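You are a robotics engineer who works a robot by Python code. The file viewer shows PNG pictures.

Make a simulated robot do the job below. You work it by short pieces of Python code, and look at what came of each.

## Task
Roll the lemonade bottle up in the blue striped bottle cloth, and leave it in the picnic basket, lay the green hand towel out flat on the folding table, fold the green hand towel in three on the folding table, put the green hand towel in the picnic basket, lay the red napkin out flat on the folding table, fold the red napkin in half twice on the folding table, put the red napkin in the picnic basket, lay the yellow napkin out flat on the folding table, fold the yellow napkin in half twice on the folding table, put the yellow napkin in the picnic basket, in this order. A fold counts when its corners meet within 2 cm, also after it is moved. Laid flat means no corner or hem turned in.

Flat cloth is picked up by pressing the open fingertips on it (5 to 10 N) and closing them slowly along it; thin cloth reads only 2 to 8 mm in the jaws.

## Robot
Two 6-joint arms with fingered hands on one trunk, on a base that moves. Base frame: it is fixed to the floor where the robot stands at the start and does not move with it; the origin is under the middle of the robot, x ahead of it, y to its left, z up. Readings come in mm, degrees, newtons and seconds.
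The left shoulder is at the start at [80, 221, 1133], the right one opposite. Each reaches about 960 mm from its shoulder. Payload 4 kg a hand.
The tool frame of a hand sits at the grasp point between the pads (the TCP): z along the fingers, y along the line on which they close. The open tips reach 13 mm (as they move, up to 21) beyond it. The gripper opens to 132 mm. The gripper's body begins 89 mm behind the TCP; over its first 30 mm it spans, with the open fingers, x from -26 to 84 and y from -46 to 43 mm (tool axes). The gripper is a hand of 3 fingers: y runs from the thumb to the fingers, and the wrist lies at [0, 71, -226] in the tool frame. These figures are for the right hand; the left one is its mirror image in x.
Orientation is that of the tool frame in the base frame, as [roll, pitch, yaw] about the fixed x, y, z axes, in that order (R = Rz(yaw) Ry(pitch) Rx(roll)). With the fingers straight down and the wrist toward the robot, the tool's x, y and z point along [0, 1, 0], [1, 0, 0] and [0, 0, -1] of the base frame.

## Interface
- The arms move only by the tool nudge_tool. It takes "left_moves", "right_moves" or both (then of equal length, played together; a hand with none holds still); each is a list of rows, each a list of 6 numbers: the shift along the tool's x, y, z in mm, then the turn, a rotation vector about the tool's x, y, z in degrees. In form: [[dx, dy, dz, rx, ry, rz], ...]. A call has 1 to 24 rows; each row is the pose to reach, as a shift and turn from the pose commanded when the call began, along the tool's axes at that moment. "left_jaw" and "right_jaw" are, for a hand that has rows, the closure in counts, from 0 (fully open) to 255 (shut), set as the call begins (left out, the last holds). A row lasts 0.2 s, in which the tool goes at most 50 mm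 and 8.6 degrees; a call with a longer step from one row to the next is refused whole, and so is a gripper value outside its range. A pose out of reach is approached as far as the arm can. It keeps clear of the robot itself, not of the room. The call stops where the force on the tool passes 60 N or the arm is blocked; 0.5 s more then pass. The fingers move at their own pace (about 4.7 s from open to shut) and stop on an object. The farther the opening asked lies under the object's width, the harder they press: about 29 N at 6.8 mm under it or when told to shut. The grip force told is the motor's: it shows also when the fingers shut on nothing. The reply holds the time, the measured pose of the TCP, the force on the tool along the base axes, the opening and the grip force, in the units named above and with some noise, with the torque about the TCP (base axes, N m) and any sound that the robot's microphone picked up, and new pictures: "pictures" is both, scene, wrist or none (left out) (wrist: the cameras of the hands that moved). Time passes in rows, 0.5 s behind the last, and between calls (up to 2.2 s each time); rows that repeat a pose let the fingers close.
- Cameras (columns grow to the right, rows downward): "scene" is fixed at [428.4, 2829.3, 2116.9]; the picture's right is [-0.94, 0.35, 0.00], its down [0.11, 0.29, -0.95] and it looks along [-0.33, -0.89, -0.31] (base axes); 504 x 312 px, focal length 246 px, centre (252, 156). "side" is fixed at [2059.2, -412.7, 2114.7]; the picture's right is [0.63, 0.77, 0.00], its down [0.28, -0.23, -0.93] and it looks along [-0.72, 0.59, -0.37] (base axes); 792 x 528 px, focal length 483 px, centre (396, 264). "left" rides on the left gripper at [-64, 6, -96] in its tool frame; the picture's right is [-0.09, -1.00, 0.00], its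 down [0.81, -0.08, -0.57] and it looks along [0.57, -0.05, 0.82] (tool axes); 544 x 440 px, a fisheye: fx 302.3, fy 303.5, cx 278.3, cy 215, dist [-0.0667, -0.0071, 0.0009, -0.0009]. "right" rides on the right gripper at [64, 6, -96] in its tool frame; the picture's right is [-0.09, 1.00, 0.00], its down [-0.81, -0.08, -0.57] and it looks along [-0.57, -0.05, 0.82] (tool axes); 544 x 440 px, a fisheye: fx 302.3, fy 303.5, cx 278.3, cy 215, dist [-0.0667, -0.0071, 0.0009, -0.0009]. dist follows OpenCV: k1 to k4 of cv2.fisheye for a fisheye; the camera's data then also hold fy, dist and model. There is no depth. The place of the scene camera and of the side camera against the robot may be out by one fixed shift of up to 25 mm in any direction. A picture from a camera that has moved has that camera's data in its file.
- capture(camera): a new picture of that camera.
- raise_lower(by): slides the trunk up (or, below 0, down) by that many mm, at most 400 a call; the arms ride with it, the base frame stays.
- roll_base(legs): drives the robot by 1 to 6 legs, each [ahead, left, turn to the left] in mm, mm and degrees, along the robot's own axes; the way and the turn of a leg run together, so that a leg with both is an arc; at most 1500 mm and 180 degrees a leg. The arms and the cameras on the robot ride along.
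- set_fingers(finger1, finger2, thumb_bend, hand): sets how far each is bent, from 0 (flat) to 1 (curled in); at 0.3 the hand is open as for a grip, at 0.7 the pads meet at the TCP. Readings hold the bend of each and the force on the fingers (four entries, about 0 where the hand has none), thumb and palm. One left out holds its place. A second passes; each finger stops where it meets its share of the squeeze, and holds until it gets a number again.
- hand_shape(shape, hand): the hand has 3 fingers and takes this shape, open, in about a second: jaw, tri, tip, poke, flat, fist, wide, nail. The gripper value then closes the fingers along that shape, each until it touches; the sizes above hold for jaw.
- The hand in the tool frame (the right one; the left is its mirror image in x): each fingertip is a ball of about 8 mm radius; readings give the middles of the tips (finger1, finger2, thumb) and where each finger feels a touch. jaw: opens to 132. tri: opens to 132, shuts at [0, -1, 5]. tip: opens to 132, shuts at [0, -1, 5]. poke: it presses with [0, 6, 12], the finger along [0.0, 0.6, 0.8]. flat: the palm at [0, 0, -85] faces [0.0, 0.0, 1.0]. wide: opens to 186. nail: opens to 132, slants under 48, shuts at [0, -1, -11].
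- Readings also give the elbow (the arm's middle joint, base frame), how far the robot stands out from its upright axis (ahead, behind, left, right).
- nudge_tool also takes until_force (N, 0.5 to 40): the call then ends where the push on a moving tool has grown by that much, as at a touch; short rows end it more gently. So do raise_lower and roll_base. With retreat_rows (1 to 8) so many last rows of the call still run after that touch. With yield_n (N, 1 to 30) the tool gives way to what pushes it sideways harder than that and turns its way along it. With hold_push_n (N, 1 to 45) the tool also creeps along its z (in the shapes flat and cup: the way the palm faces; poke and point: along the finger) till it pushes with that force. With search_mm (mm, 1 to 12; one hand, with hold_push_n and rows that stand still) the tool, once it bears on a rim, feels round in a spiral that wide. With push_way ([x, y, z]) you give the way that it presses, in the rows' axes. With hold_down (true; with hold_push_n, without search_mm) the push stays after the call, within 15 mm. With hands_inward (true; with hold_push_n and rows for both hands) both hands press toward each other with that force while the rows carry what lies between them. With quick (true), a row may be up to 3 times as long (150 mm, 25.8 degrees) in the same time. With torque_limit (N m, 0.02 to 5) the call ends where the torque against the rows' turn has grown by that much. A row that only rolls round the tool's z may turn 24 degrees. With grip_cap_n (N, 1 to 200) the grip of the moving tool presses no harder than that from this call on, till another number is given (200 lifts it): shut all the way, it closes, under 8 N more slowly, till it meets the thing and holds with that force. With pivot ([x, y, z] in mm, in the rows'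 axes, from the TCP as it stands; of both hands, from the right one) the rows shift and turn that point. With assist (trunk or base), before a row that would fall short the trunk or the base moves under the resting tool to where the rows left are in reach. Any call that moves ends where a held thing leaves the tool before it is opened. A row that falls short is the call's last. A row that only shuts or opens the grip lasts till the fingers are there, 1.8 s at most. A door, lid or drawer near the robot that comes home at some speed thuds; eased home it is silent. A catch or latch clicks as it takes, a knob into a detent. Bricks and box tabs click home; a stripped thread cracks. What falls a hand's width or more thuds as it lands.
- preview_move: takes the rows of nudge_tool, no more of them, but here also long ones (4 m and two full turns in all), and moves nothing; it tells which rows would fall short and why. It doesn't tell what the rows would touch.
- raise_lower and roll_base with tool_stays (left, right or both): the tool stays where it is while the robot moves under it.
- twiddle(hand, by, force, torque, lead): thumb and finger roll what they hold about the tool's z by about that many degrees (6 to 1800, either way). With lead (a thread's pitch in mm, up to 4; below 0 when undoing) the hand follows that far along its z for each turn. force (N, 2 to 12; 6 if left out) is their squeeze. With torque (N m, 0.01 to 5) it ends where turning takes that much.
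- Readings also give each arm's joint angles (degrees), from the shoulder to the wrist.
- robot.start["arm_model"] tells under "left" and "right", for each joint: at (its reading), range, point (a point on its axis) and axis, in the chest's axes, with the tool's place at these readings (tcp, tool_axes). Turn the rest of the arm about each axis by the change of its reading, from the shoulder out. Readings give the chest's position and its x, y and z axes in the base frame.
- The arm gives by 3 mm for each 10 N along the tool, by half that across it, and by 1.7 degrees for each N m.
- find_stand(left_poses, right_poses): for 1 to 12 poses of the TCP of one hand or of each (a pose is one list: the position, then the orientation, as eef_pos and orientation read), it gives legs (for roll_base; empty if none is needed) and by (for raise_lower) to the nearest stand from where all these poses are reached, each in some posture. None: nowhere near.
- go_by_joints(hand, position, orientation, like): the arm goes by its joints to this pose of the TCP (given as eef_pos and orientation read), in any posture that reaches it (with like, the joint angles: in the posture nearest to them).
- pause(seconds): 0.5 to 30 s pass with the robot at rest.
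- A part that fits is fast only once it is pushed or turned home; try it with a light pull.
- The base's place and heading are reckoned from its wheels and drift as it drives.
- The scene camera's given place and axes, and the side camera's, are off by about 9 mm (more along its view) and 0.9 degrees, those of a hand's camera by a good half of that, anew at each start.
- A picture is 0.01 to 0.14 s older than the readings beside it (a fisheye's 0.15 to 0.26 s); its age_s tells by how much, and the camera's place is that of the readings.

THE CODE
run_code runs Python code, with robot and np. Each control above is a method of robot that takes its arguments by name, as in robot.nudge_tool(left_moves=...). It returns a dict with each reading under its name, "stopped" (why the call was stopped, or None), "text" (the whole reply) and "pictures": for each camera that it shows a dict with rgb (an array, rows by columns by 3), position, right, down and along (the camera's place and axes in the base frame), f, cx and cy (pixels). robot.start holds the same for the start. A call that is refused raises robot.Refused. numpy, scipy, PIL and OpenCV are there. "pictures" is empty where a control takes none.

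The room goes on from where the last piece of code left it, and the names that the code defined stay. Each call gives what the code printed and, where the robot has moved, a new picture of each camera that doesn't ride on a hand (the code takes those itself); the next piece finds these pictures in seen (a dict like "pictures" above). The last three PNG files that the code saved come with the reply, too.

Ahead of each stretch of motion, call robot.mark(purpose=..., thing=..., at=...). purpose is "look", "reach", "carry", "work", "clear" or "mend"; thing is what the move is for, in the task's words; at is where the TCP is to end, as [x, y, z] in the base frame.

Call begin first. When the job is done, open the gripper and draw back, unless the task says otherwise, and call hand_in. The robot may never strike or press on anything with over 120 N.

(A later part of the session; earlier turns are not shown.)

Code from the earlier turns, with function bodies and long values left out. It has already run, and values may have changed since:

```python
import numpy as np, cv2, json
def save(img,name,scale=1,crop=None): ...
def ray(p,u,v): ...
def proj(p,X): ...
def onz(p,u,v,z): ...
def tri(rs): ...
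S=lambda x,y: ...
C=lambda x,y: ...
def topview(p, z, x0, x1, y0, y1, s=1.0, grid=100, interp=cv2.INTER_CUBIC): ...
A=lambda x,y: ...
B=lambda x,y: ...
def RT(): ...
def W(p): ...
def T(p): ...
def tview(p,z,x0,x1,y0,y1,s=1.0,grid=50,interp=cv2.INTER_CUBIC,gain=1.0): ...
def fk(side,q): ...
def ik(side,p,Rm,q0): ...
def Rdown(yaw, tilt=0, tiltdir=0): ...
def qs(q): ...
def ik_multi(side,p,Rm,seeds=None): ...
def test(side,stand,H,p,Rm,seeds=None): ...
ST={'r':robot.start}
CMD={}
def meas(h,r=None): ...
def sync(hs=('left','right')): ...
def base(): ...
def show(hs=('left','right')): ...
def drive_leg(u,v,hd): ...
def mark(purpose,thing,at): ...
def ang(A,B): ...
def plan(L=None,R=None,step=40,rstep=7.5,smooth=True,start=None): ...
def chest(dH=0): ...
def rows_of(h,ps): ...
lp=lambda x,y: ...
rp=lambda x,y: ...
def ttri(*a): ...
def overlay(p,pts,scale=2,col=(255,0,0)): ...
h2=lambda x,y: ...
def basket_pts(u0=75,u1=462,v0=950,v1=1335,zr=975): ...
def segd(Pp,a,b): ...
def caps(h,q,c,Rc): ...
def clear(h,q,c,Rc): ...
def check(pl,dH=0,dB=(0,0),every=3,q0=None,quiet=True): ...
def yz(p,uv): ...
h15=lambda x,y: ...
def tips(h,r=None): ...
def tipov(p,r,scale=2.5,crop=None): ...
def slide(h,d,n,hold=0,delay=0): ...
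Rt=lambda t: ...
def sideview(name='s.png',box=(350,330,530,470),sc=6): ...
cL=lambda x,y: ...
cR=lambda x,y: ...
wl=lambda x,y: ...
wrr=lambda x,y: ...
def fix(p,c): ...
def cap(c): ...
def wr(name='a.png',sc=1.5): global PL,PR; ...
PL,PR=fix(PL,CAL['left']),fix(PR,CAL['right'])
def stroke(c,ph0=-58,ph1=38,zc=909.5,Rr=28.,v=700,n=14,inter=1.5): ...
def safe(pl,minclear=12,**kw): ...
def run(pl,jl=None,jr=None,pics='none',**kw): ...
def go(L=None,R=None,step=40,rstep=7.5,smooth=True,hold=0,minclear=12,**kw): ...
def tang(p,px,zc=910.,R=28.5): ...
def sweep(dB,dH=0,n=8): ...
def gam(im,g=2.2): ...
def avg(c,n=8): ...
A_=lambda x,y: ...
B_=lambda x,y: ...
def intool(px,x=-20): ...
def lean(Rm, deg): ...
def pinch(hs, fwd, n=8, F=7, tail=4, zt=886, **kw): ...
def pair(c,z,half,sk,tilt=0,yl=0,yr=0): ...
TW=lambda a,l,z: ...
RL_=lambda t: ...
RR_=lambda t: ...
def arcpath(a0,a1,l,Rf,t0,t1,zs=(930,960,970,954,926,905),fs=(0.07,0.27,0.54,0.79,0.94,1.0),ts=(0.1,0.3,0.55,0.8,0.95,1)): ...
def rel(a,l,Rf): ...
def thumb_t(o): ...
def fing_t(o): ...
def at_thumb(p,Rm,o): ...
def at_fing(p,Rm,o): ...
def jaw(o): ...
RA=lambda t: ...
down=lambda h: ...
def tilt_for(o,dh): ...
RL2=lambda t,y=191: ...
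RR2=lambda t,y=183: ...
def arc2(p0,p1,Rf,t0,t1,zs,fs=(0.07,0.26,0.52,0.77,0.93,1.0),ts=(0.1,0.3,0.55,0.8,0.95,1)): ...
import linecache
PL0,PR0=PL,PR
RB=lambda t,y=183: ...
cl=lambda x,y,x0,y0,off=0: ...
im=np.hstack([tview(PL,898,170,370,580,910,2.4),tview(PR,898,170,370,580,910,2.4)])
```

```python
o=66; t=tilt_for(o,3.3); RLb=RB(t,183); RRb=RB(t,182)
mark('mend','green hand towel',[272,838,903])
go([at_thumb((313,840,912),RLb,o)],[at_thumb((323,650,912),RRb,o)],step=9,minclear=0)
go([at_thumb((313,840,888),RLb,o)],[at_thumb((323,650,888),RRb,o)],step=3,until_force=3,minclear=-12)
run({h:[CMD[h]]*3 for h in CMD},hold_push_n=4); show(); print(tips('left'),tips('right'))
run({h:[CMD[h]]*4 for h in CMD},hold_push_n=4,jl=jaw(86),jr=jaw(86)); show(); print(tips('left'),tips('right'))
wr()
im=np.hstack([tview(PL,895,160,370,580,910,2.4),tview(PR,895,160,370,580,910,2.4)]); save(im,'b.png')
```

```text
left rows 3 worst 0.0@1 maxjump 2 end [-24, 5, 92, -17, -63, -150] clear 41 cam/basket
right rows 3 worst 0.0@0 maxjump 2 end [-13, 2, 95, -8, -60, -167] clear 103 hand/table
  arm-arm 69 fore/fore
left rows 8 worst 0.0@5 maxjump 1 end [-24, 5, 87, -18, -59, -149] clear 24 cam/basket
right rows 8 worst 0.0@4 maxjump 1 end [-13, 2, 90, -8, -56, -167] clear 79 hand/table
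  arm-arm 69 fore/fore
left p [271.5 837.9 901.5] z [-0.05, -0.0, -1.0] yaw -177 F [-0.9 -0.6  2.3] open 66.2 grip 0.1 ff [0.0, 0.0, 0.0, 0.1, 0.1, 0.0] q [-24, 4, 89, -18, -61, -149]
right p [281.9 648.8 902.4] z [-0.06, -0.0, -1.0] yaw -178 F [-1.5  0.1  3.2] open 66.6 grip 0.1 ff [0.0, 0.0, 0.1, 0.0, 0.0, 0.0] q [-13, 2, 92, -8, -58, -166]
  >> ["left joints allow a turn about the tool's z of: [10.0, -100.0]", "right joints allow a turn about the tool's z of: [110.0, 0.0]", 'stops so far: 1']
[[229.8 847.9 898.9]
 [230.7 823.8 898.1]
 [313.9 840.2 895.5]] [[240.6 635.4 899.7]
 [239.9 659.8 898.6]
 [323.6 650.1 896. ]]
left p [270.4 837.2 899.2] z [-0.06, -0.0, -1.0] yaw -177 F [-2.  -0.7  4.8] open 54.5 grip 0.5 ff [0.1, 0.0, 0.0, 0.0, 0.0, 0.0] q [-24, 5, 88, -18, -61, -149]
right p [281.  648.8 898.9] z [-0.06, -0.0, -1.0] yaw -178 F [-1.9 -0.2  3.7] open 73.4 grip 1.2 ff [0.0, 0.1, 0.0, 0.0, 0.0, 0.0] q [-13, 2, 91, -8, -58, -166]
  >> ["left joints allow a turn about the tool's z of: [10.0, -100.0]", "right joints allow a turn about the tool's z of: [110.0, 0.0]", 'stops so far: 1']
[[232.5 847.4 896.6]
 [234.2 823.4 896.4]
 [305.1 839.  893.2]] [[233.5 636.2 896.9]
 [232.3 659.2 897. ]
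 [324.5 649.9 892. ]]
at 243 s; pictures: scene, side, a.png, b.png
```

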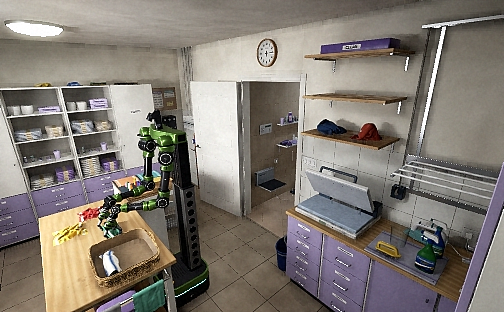

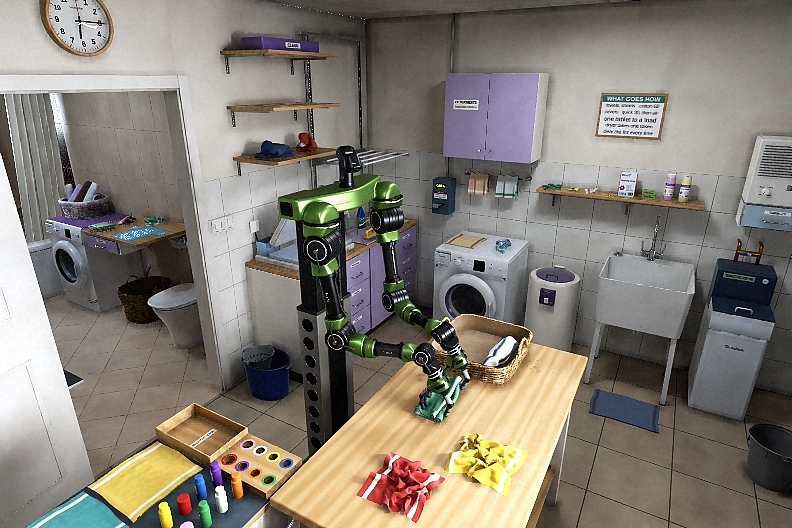

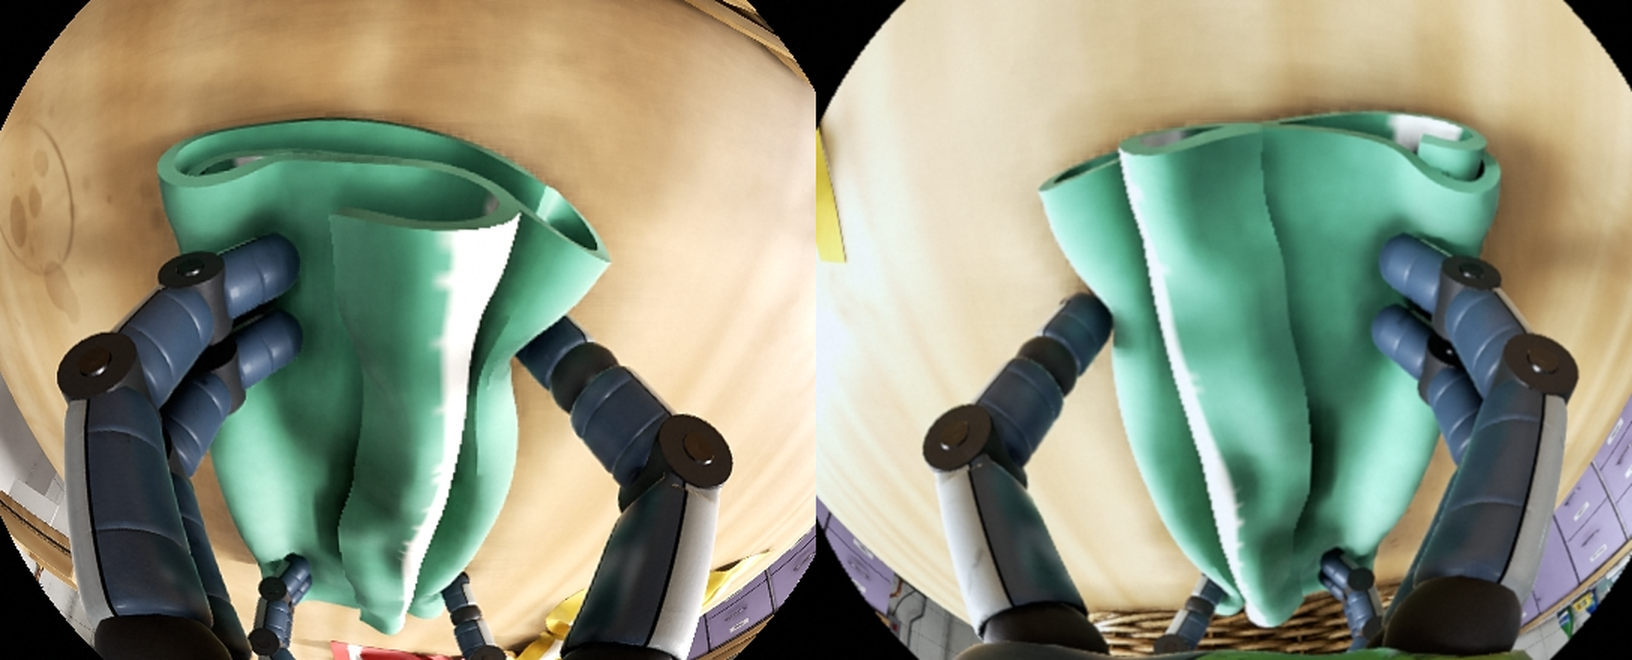

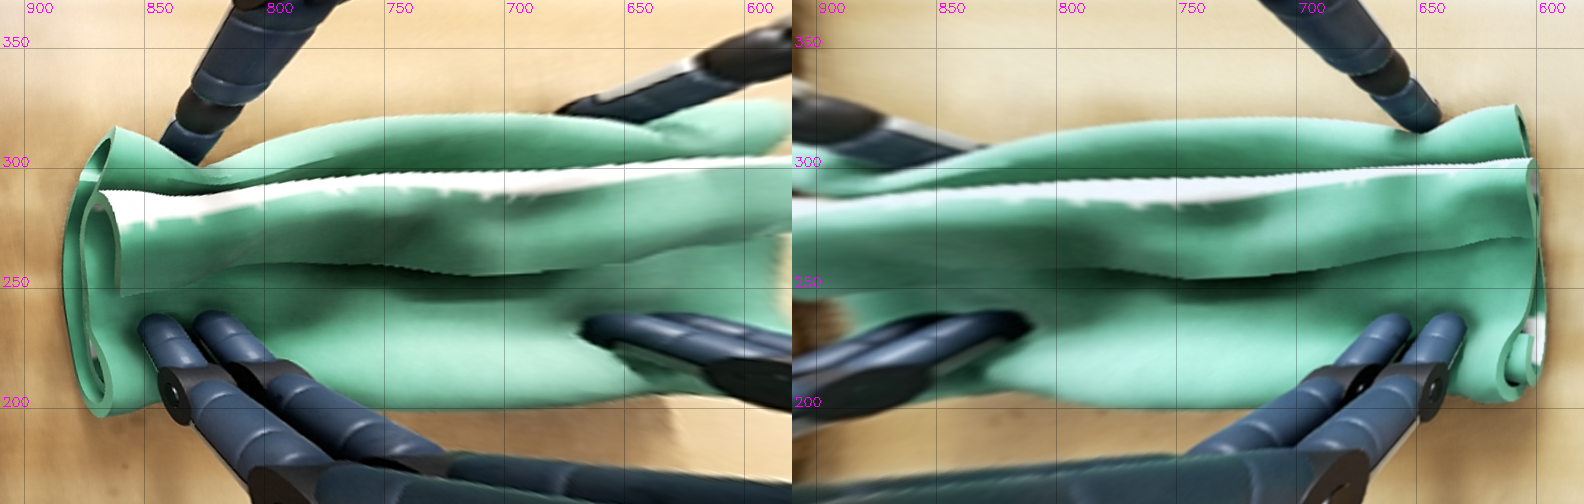

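```python
print(ST['r']['text'])
r=robot.capture(camera='left'); print(r['text'])
print(jaw(86),jaw(66))
```

```text
clock: 243.2
left_eef_pos: [873.6, 886.8, 899.2]
left_orientation: [176.5, 0.1, -66.4]
left_contact_force: [-1.6, -1.3, 4.8]
left_mean force: [-1.74, -1.2, 4.31]
left_moment: [-0.05, 0.1, 0.02]
left_opening: 54.5
left_gripper_force: 0.5
left_shape: jaw
left_bend: [0.53, 0.53, 0.54]
left_finger forces: [0.1, 0.0, 0.0, 0.0, 0.0, 0.0]
left_fingertips: [[-12.2, 37.1, 4.9], [11.9, 36.7, 5.0], [0.0, -35.0, 3.9]]
left_joint angles: [-23.9, 4.6, 0.0, 88.4, -17.7, -60.7, -149.3]
left_elbow: [478.0, 881.0, 1149.0]
right_eef_pos: [949.8, 714.2, 898.9]
right_orientation: [176.4, 0.0, -67.8]
right_contact_force: [-1.7, -0.8, 3.7]
right_mean force: [-1.39, -0.59, 3.39]
right_moment: [0.04, 0.16, 0.0]
right_opening: 73.4
right_gripper_force: 1.2
right_shape: jaw
right_bend: [0.46, 0.46, 0.49]
right_finger forces: [0.0, 0.1, 0.0, 0.0, 0.0, 0.0]
right_fingertips: [[11.3, 47.7, 5.0], [-11.8, 48.2, 4.9], [0.1, -43.8, 4.2]]
right_joint angles: [-12.9, 2.2, 0.0, 91.2, -8.1, -57.9, -166.2]
right_elbow: [611.0, 501.0, 1147.0]
left joints allow a turn about the tool's z of: [10.0, -100.0]
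right joints allow a turn about the tool's z of: [110.0, 0.0]
trunk travel left (down, up): [-772.0, 68.0]
robot x, y, heading: [415.4, 650.3, 20.8]
stands out: [600.0, 290.0, 320.0, 310.0]
chest position: [415.5, 649.7, 1519.7]
chest axes: [[0.9336, 0.3583, -0.001], [-0.3583, 0.9336, 0.0002], [0.001, 0.0002, 1.0]]
stops so far: 1
taken
89 127
at 243 s; pictures: none, as the robot has not moved
```

```python
sync()
mark('mend','green hand towel',[340,840,906])
pL,RLb=CMD['left']; pR,RRb=CMD['right']
a=np.array([np.cos(np.radians(2.5)),np.sin(np.radians(2.5)),0])
go([(pL+[1,0,6.5],RLb),(pL+a*14+[0,0,6.5],RLb),(pL+a*66+[0,0,6.5],RLb)],[(pR+[2,0,6.5],RRb),(pR+a*20+[0,0,6.5],RRb),(pR+a*78+[0,0,6.5],RRb)],step=[3,8,10],smooth=False,jl=jaw(56),jr=jaw(72),minclear=-5); show(); print(tips('left'),tips('right'))
wr()
im=np.hstack([tview(PL,897,160,400,580,910,2.4),tview(PR,897,160,400,580,910,2.4)]); save(im,'b.png')
```

```text
left rows 11 worst 0.0@2 maxjump 2 end [-20, 14, 77, -16, -58, -153] clear 29 cam/basket
right rows 11 worst 0.0@1 maxjump 2 end [-11, 15, 76, -7, -55, -168] clear 86 hand/table
  arm-arm 67 fore/fore
left p [337.6 840.4 905.1] z [-0.06, -0.0, -1.0] yaw -177 F [-1.  -0.2  0.5] open 56.2 grip 0.1 ff [0.0, 0.0, 0.1, 0.0, 0.1, 0.1] q [-20, 14, 78, -16, -58, -153]
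right p [359.7 652.  904.8] z [-0.06, -0.0, -1.0] yaw -178 F [-1.1 -0.6  0.5] open 60.0 grip 0.6 ff [0.0, 0.0, 0.0, 0.0, 0.0, 0.0] q [-11, 14, 77, -7, -55, -168]
  >> ["left joints allow a turn about the tool's z of: [10.0, -140.0]", "right joints allow a turn about the tool's z of: [140.0, 0.0]", 'stops so far: 1']
[[300.5 850.9 902.4]
 [302.3 827.1 902.1]
 [374.7 842.5 899.8]] [[319.8 638.6 903.3]
 [318.7 662.  901.2]
 [396.8 653.1 898.5]]
at 246 s; pictures: scene, side, a.png, b.png
```

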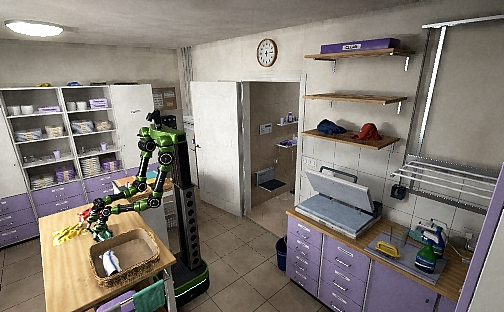

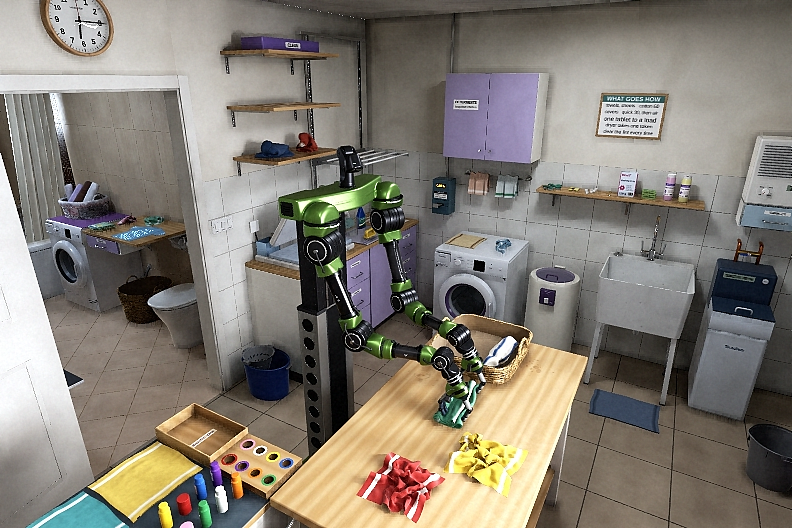

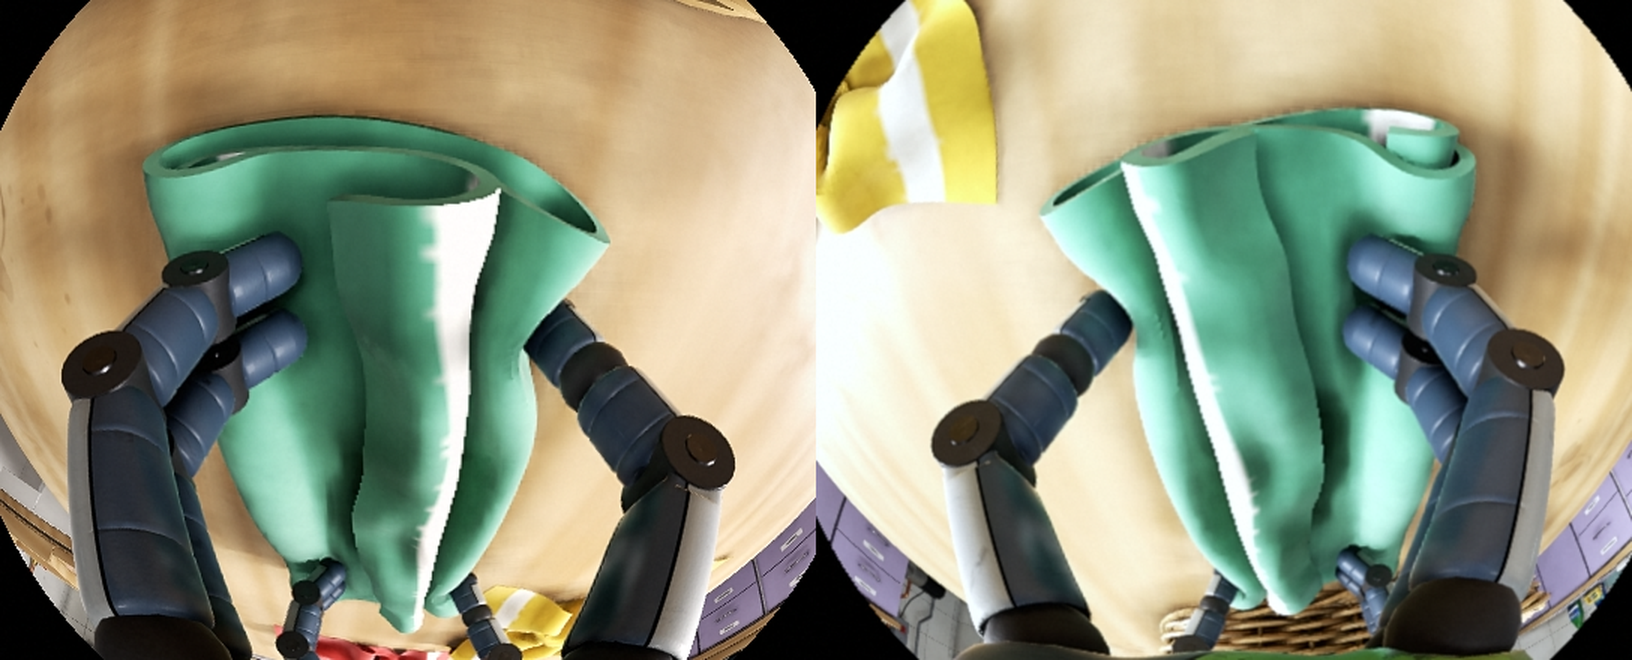

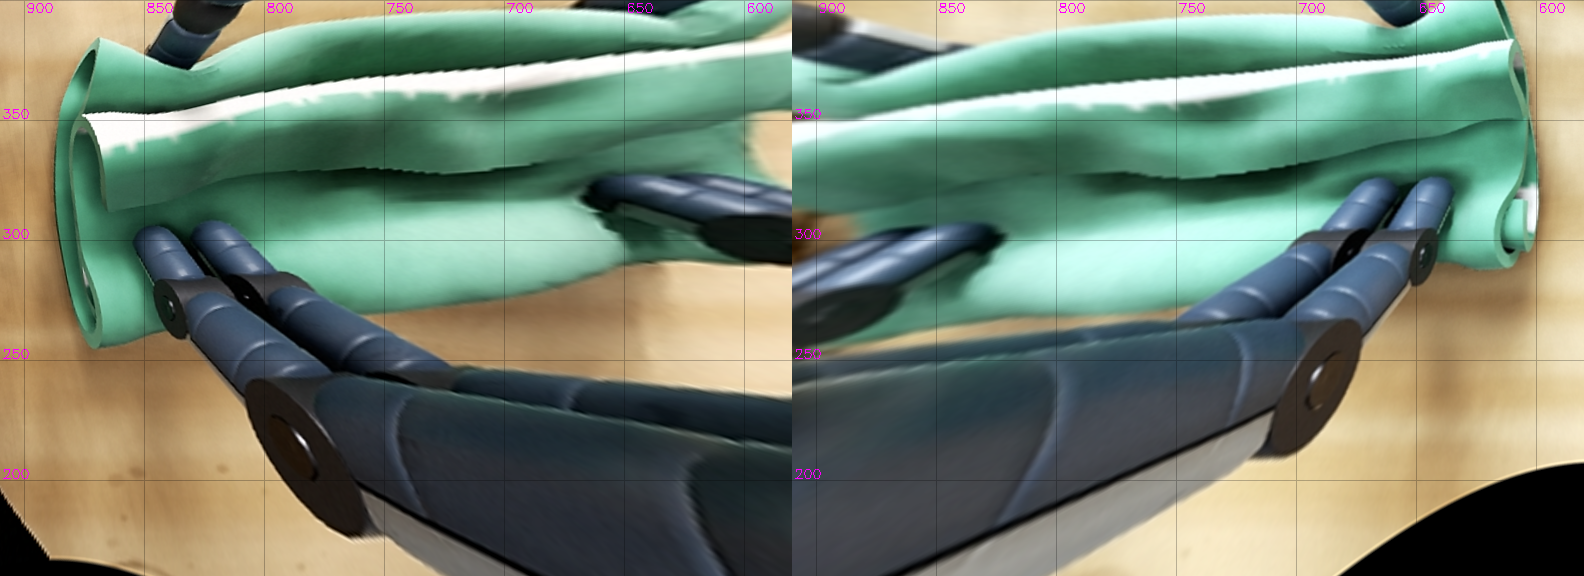

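```python
sync()
mark('mend','green hand towel',[318,840,935])
pL,RLb=CMD['left']; pR,RRb=CMD['right']
go([(pL+[3,0,14],RLb),((328,840,938),RB(-2,186))],[(pR+[3,0,14],RRb),((348,655,938),RB(-2,184))],step=[7,8],jl=jaw(75),jr=jaw(80),minclear=-5,hold=1); show(); print(tips('left'),tips('right'))
wr()
im=np.hstack([tview(PL,897,230,440,580,910,2.4),tview(PR,897,230,440,580,910,2.4)]); save(im,'b.png')
```

```text
left rows 7 worst 0.0@5 maxjump 2 end [-21, 12, 85, -18, -64, -150] clear 33 cam/basket
right rows 7 worst 0.0@2 maxjump 2 end [-12, 11, 86, -6, -60, -171] clear 96 hand/table
  arm-arm 64 fore/fore
left p [327.6 840.1 938. ] z [-0.04, -0.0, -1.0] yaw -174 F [-0.6 -0.1  0. ] open 74.5 grip 0.0 ff [0.1, 0.0, 0.1, 0.0, 0.0, 0.0] q [-21, 12, 86, -18, -64, -150]
right p [347.4 655.2 937.8] z [-0.03, -0.0, -1.0] yaw -176 F [ 0.8 -0.2 -1.2] open 80.2 grip 0.0 ff [0.0, 0.1, 0.0, 0.0, 0.0, 0.1] q [-12, 11, 87, -6, -60, -171]
  >> ["left joints allow a turn about the tool's z of: [10.0, -100.0]", "right joints allow a turn about the tool's z of: [120.0, 0.0]", 'stops so far: 1']
[[282.1 848.  934.6]
 [283.6 823.8 934.9]
 [373.5 844.6 931.8]] [[300.  640.2 933.8]
 [299.1 663.3 933.6]
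 [396.3 658.4 932.1]]
at 248 s; pictures: scene, side, a.png, b.png
```

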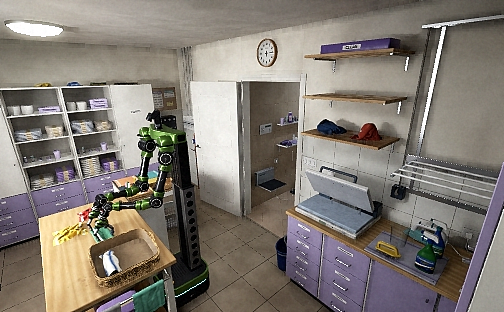

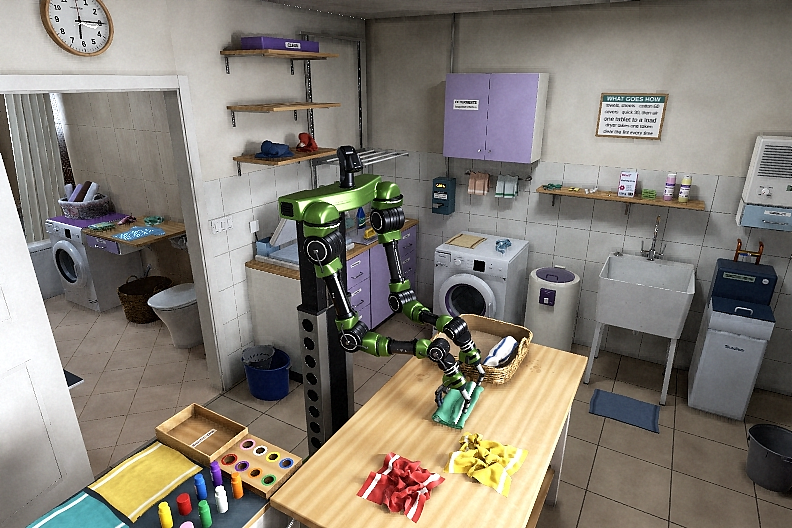

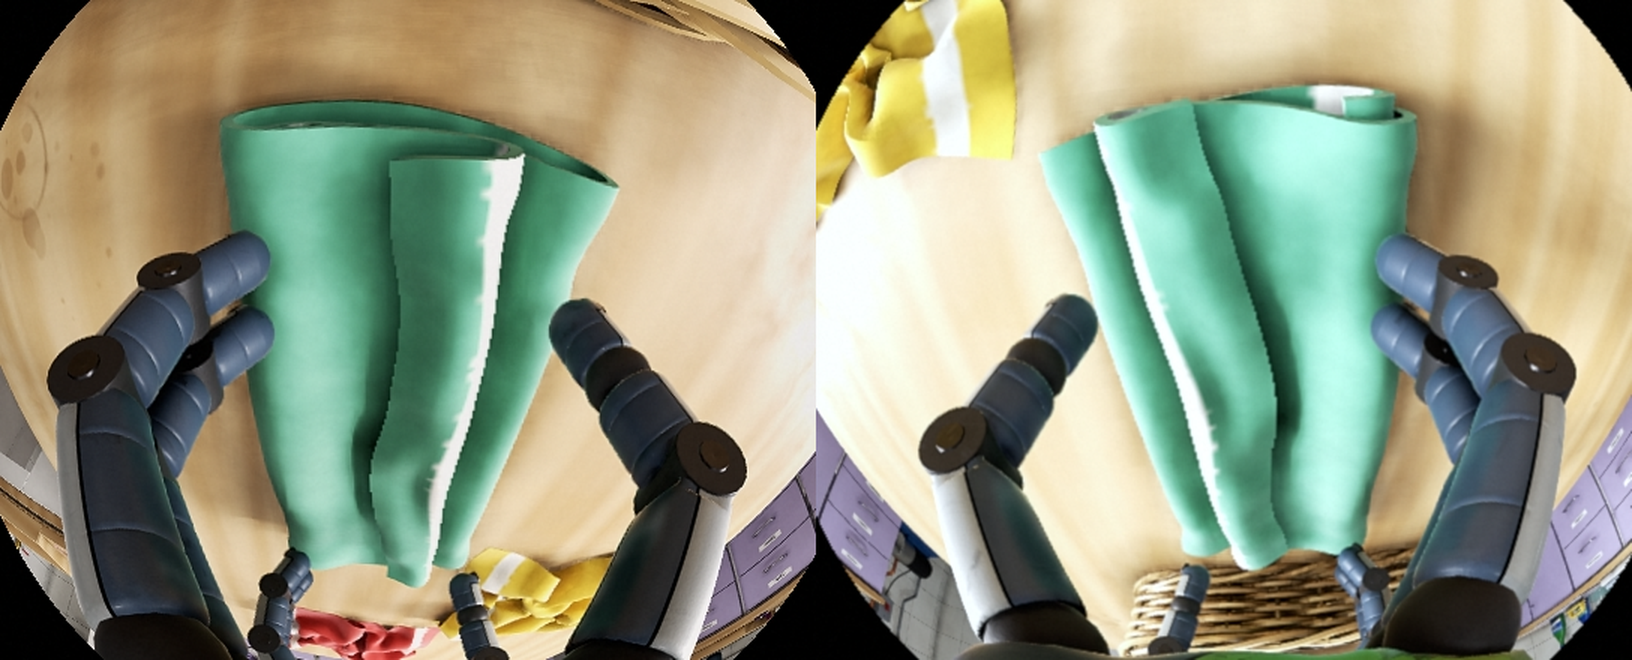

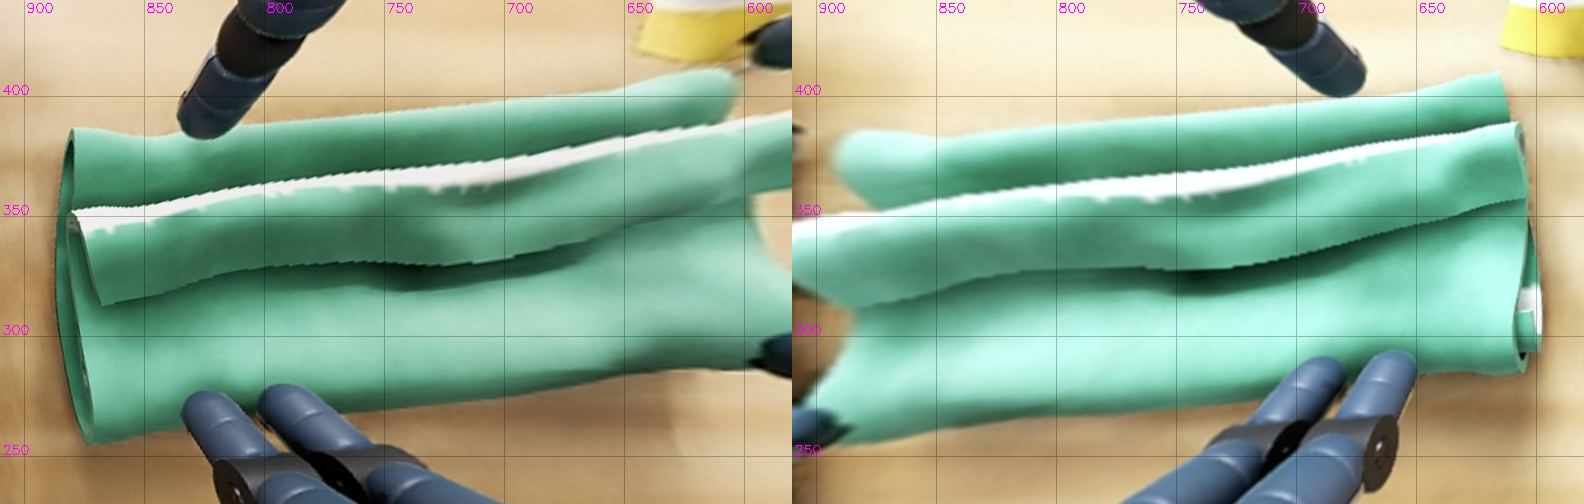

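```python
o=14; RLb=RB(1.5,186); RRb=RB(1.5,184)
mark('mend','green hand towel',[312,838,903])
go([at_thumb((345,842,930),RLb,o)],[at_thumb((368,657,930),RRb,o)],step=3.5,jl=jaw(o),jr=jaw(o),minclear=0)
go([at_thumb((329,840,922),RLb,o),at_thumb((327,840,914),RLb,o)],[at_thumb((356,656,922),RRb,o),at_thumb((354,656,914),RRb,o)],step=5,minclear=0); show(); print(tips('left'),tips('right'))
wr('b.png')
```

```text
left rows 2 worst 0.0@1 maxjump 2 end [-22, 10, 86, -21, -60, -148] clear 53 cam/basket
right rows 2 worst 0.0@0 maxjump 2 end [-12, 10, 86, -7, -55, -170] clear 119 hand/table
  arm-arm 63 fore/fore
left rows 6 worst 0.0@0 maxjump 1 end [-23, 8, 86, -22, -59, -146] clear 40 cam/basket
right rows 6 worst 0.0@5 maxjump 1 end [-12, 8, 86, -7, -53, -170] clear 103 hand/table
  arm-arm 63 fore/fore
left p [311.5 838.  917.2] z [0.02, -0.0, -1.0] yaw -174 F [-0.3  0.3 -0.3] open 14.2 grip 0.0 ff [0.0, 0.0, 0.1, 0.0, 0.1, 0.1] q [-23, 8, 87, -22, -58, -146]
right p [338.3 655.3 917.5] z [0.03, 0.0, -1.0] yaw -176 F [-0.7 -0.5 -0.1] open 13.9 grip 0.1 ff [0.0, 0.1, 0.1, 0.0, 0.0, 0.0] q [-12, 8, 87, -7, -53, -169]
  >> ["left joints allow a turn about the tool's z of: [20.0, -110.0]", "right joints allow a turn about the tool's z of: [130.0, 0.0]", 'stops so far: 1']
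[[294.7 847.8 911.9]
 [298.1 824.7 912.8]
 [327.5 839.3 913.2]] [[324.3 642.4 911.5]
 [322.4 666.2 911.7]
 [353.7 657.2 914.2]]
at 252 s; pictures: scene, side, b.png
```

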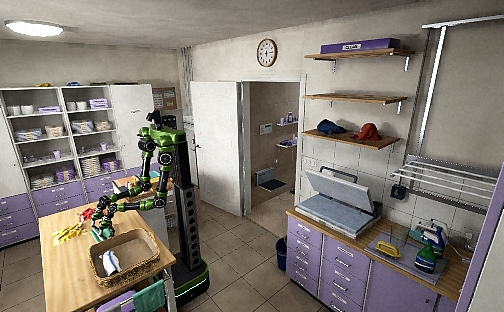

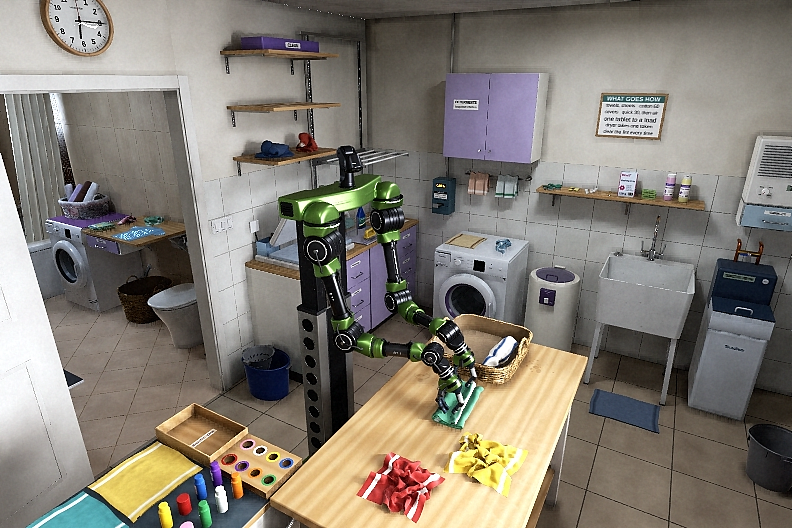

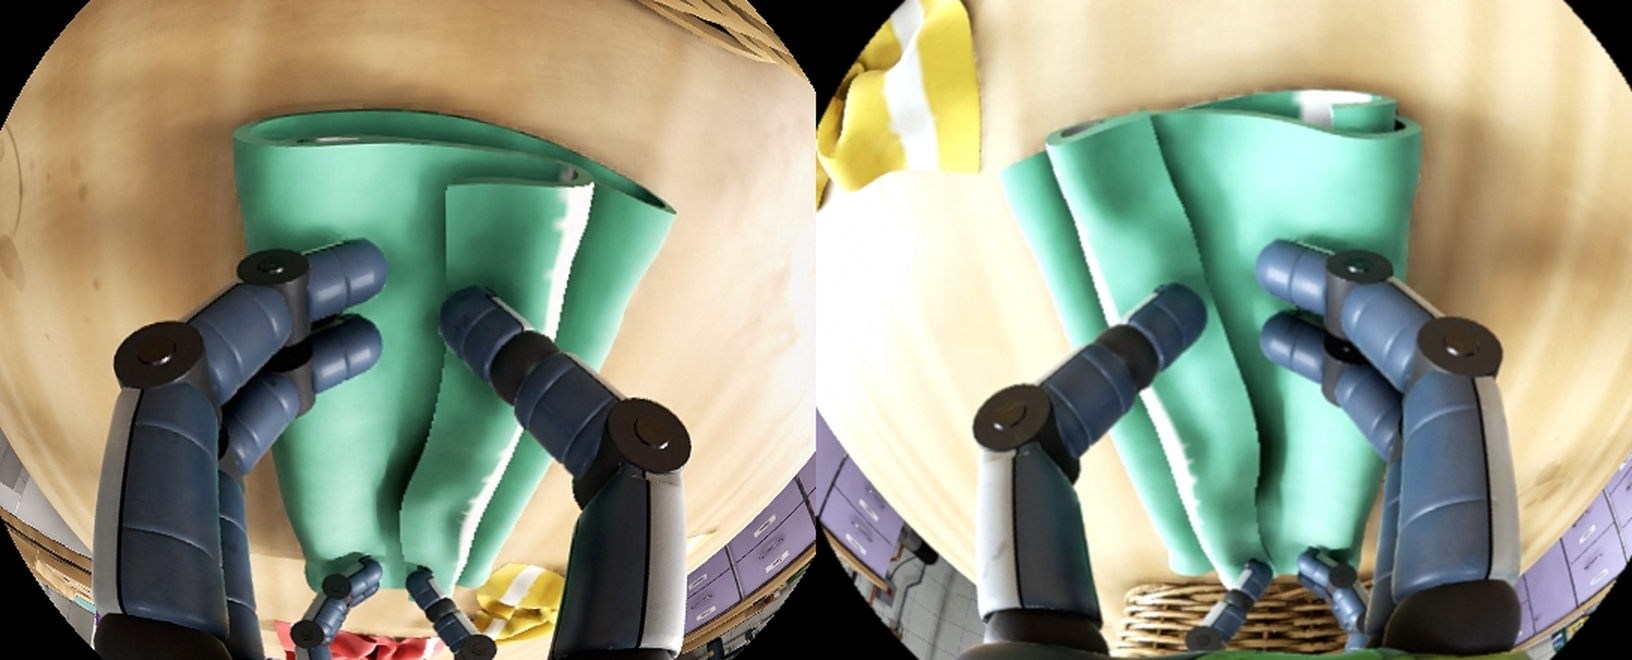

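```python
go([at_thumb((327,840,890),RLb,o)],[at_thumb((354,656,890),RRb,o)],step=3,until_force=3,minclear=-12)
run({h:[CMD[h]]*2 for h in CMD},hold_push_n=3); show(); print(tips('left'),tips('right'))
ST['r']=robot.set_fingers(thumb_bend=0.3,hand='left'); show(['left']); print(tips('left'))
ST['r']=robot.set_fingers(thumb_bend=0.3,hand='right'); show(); print(tips('left'),tips('right'))
wr('b.png')
```

```text
left rows 8 worst 0.0@0 maxjump 1 end [-23, 8, 82, -23, -55, -144] clear 24 cam/basket
right rows 8 worst 0.0@5 maxjump 1 end [-12, 8, 82, -7, -49, -169] clear 79 hand/table
  arm-arm 63 fore/fore
left p [311.4 838.3 905.2] z [0.02, -0.0, -1.0] yaw -174 F [-0.4 -0.7  2.7] open 14.3 grip 0.1 ff [0.1, 0.1, 0.0, 0.1, 0.0, 0.0] q [-23, 8, 85, -22, -56, -145]
right p [337.9 655.5 905.8] z [0.03, 0.0, -1.0] yaw -176 F [ 0.3 -1.6  2.7] open 13.9 grip 0.1 ff [0.0, 0.1, 0.0, 0.0, 0.0, 0.0] q [-12, 8, 85, -7, -51, -169]
  >> ["left joints allow a turn about the tool's z of: [20.0, -120.0]", "right joints allow a turn about the tool's z of: [140.0, 0.0]", 'stops so far: 1']
[[295.4 848.9 900. ]
 [298.4 825.2 899.3]
 [327.4 839.7 901.2]] [[323.8 642.6 899.8]
 [322.  666.5 900. ]
 [353.3 657.4 902.5]]
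left p [311.7 838.6 904.5] z [0.02, -0.0, -1.0] yaw -174 F [ 0.2 -0.6  1.3] open 74.8 grip 0.1 ff [0.0, 0.0, 0.0, 0.0, 0.0, 0.1] q [-23, 8, 85, -22, -56, -145]
  >> ['stops so far: 1']
[[296.6 848.9 899.4]
 [298.7 825.4 898.6]
 [386.1 845.9 903.2]]
left p [311.8 838.6 904.5] z [0.02, -0.0, -1.0] yaw -174 F [-0.3 -0.6  1.5] open 75.2 grip 0.1 ff [0.0, 0.0, 0.0, 0.0, 0.1, 0.0] q [-23, 8, 84, -22, -56, -145]
right p [337.4 655.8 905.5] z [0.03, 0.0, -1.0] yaw -176 F [ 0.3 -0.3  1.4] open 73.9 grip 0.1 ff [0.0, 0.0, 0.0, 0.0, 0.0, 0.0] q [-12, 7, 85, -7, -51, -169]
  >> ['stops so far: 1']
[[296.8 849.  899.4]
 [298.8 825.5 898.6]
 [386.2 845.9 903.2]] [[324.2 643.  899.6]
 [321.6 666.7 899.7]
 [411.9 660.6 903.4]]
at 258 s; pictures: scene, side, b.png
```

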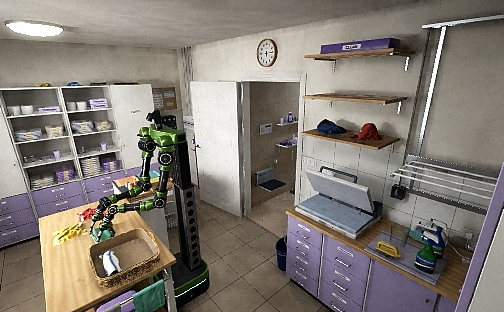

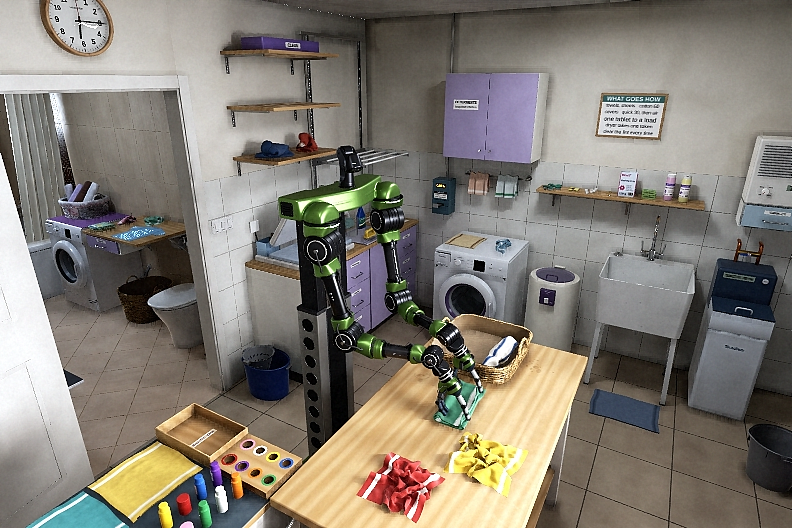

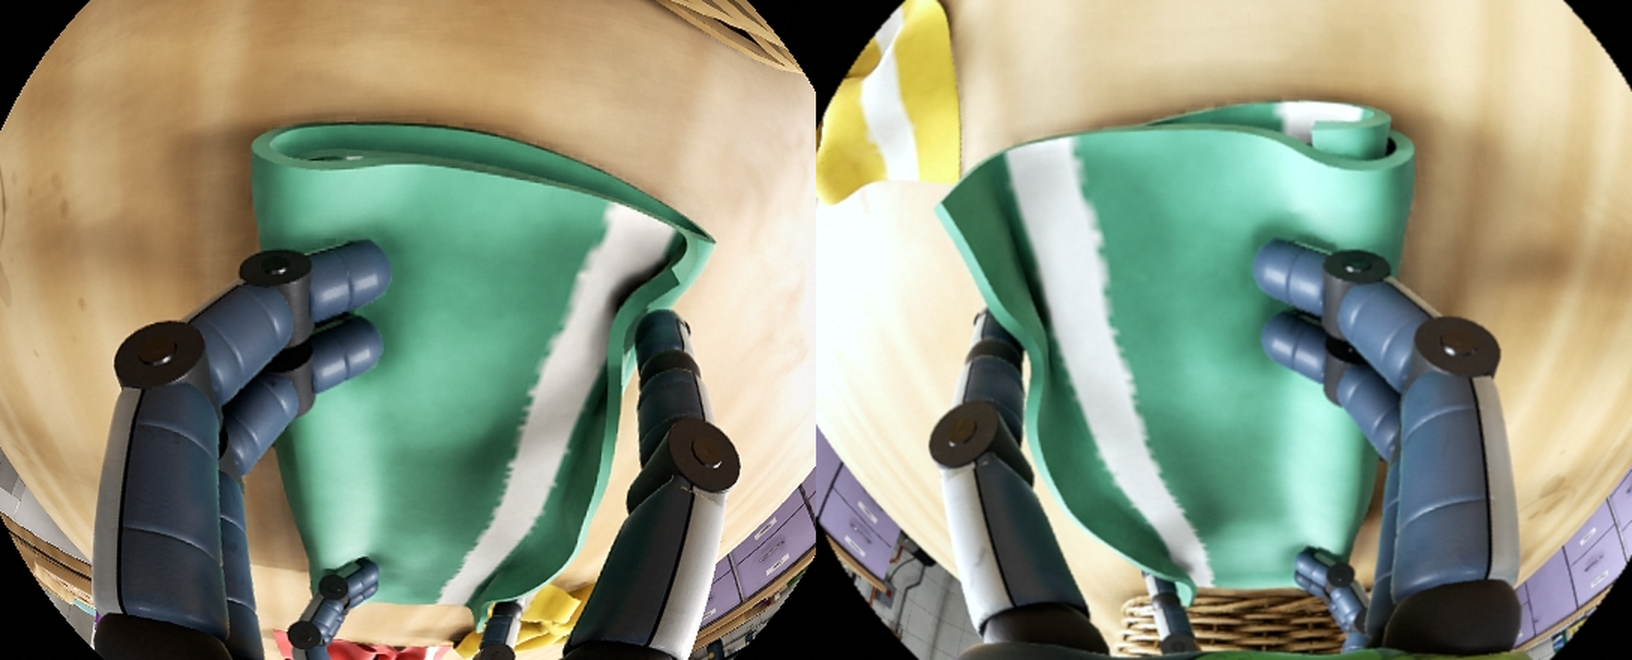

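```python
sync()
TH_={h:CMD[h][1].T@(tips(h)[2]-CMD[h][0]) for h in CMD}; print(TH_)
att=lambda h,p,Rm:(np.array(p,float)-Rm@TH_[h],Rm)
mark('mend','green hand towel',[345,842,925])
go([att('left',(389,846,905),RB(-6,186)),att('left',(418,849,905),RB(-16,186))],[att('right',(415,661,905),RB(-6,184)),att('right',(443,663,905),RB(-16,184))],step=[5,10],rstep=4,minclear=0,hold=1); show(); print(tips('left'),tips('right'))
wr()
im=np.hstack([tview(PL,897,230,460,580,910,2.4),tview(PR,897,230,460,580,910,2.4)]); save(im,'b.png')
```

```text
{'left': array([  0.5, -74.7,   3.1]), 'right': array([  0.6, -74.5,   4.4])}
left rows 7 worst 0.0@5 maxjump 5 end [-18, 24, 68, -10, -70, -155] clear 33 cam/basket
right rows 7 worst 2.1@6 maxjump 6 end [-11, 25, 66, -3, -67, -172] clear 95 hand/table
  arm-arm 63 fore/fore
STOPPED stopped in row 5 (right hand): the held thing left the tool; the commanded pose is now the measured one
left p [331.1 840.5 924.3] z [-0.22, -0.02, -0.98] yaw -174 F [-1.2 -0.1 -0.9] open 75.6 grip 0.1 ff [0.0, 0.0, 0.1, 0.0, 0.0, 0.0] q [-19, 19, 75, -12, -69, -154]
right p [357.7 657.4 925.8] z [-0.22, -0.02, -0.98] yaw -176 F [-0.   0.5  1.2] open 75.2 grip 0.0 ff [0.0, 0.1, 0.1, 0.1, 0.1, 0.1] q [-11, 20, 74, -4, -66, -172]
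  >> ["left joints allow a turn about the tool's z of: [10.0, -110.0]", "right joints allow a turn about the tool's z of: [110.0, 0.0]", 'stops so far: 1', 'stopped in row 5 (right hand): the held thing left the tool; the commanded pose is now the measured one']
Traceback (most recent call last):
  File "code87", line 5, in <module>
    go([att('left',(389,846,905),RB(-6,186)),att('left',(418,849,905),RB(-16,186))],[att('right',(415,661,905),RB(-6,184)),att('right',(443,663,905),RB(-16,184))],step=[5,10],rstep=4,minclear=0,hold=1); show(); print(tips('left'),tips('right'))
    ~~^^^^^^^^^^^^^^^^^^^^^^^^^^^^^^^^^^^^^^^^^^^^^^^^^^^^^^^^^^^^^^^^^^^^^^^^^^^^^^^^^^^^^^^^^^^^^^^^^^^^^^^^^^^^^^^^^^^^^^^^^^^^^^^^^^^^^^^^^^^^^^^^^^^^^^^^^^^^^^^^^^^^^^^^^^^^^^^^^^^^^^^^^^^^^^^^^^^
  File "code32", line 33, in go
    return run(safe(pl,minclear),**kw)
  File "code32", line 27, in run
    show(); raise RuntimeError('call ended early')
            ^^^^^^^^^^^^^^^^^^^^^^^^^^^^^^^^^^^^^^
RuntimeError: call ended early
at 260 s; pictures: scene, side
```

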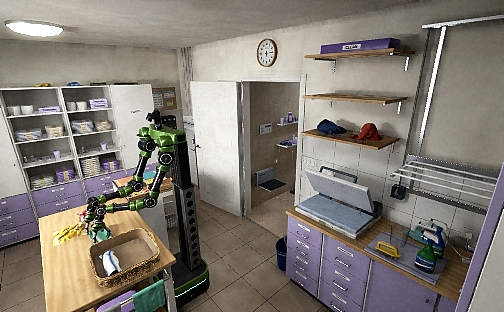

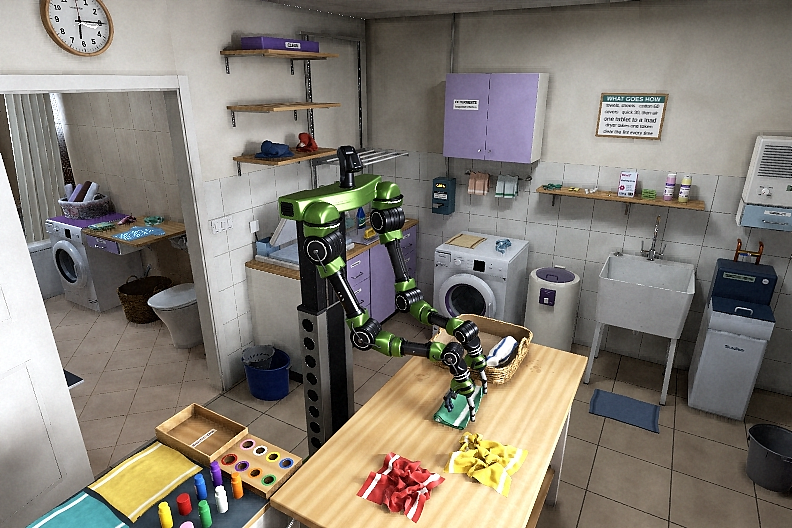

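```python
print(tips('left'),tips('right'))
wr()
im=np.hstack([tview(PL,897,230,460,580,910,2.4),tview(PR,897,230,460,580,910,2.4)]); save(im,'b.png'); sideview()
```

```text
[[315.3 850.9 922.8]
 [315.7 826.9 922.5]
 [403.  847.7 905.1]] [[342.4 643.9 923.9]
 [340.5 668.5 923.8]
 [428.9 662.6 905.2]]
at 260 s; pictures: a.png, b.png, s.png
```

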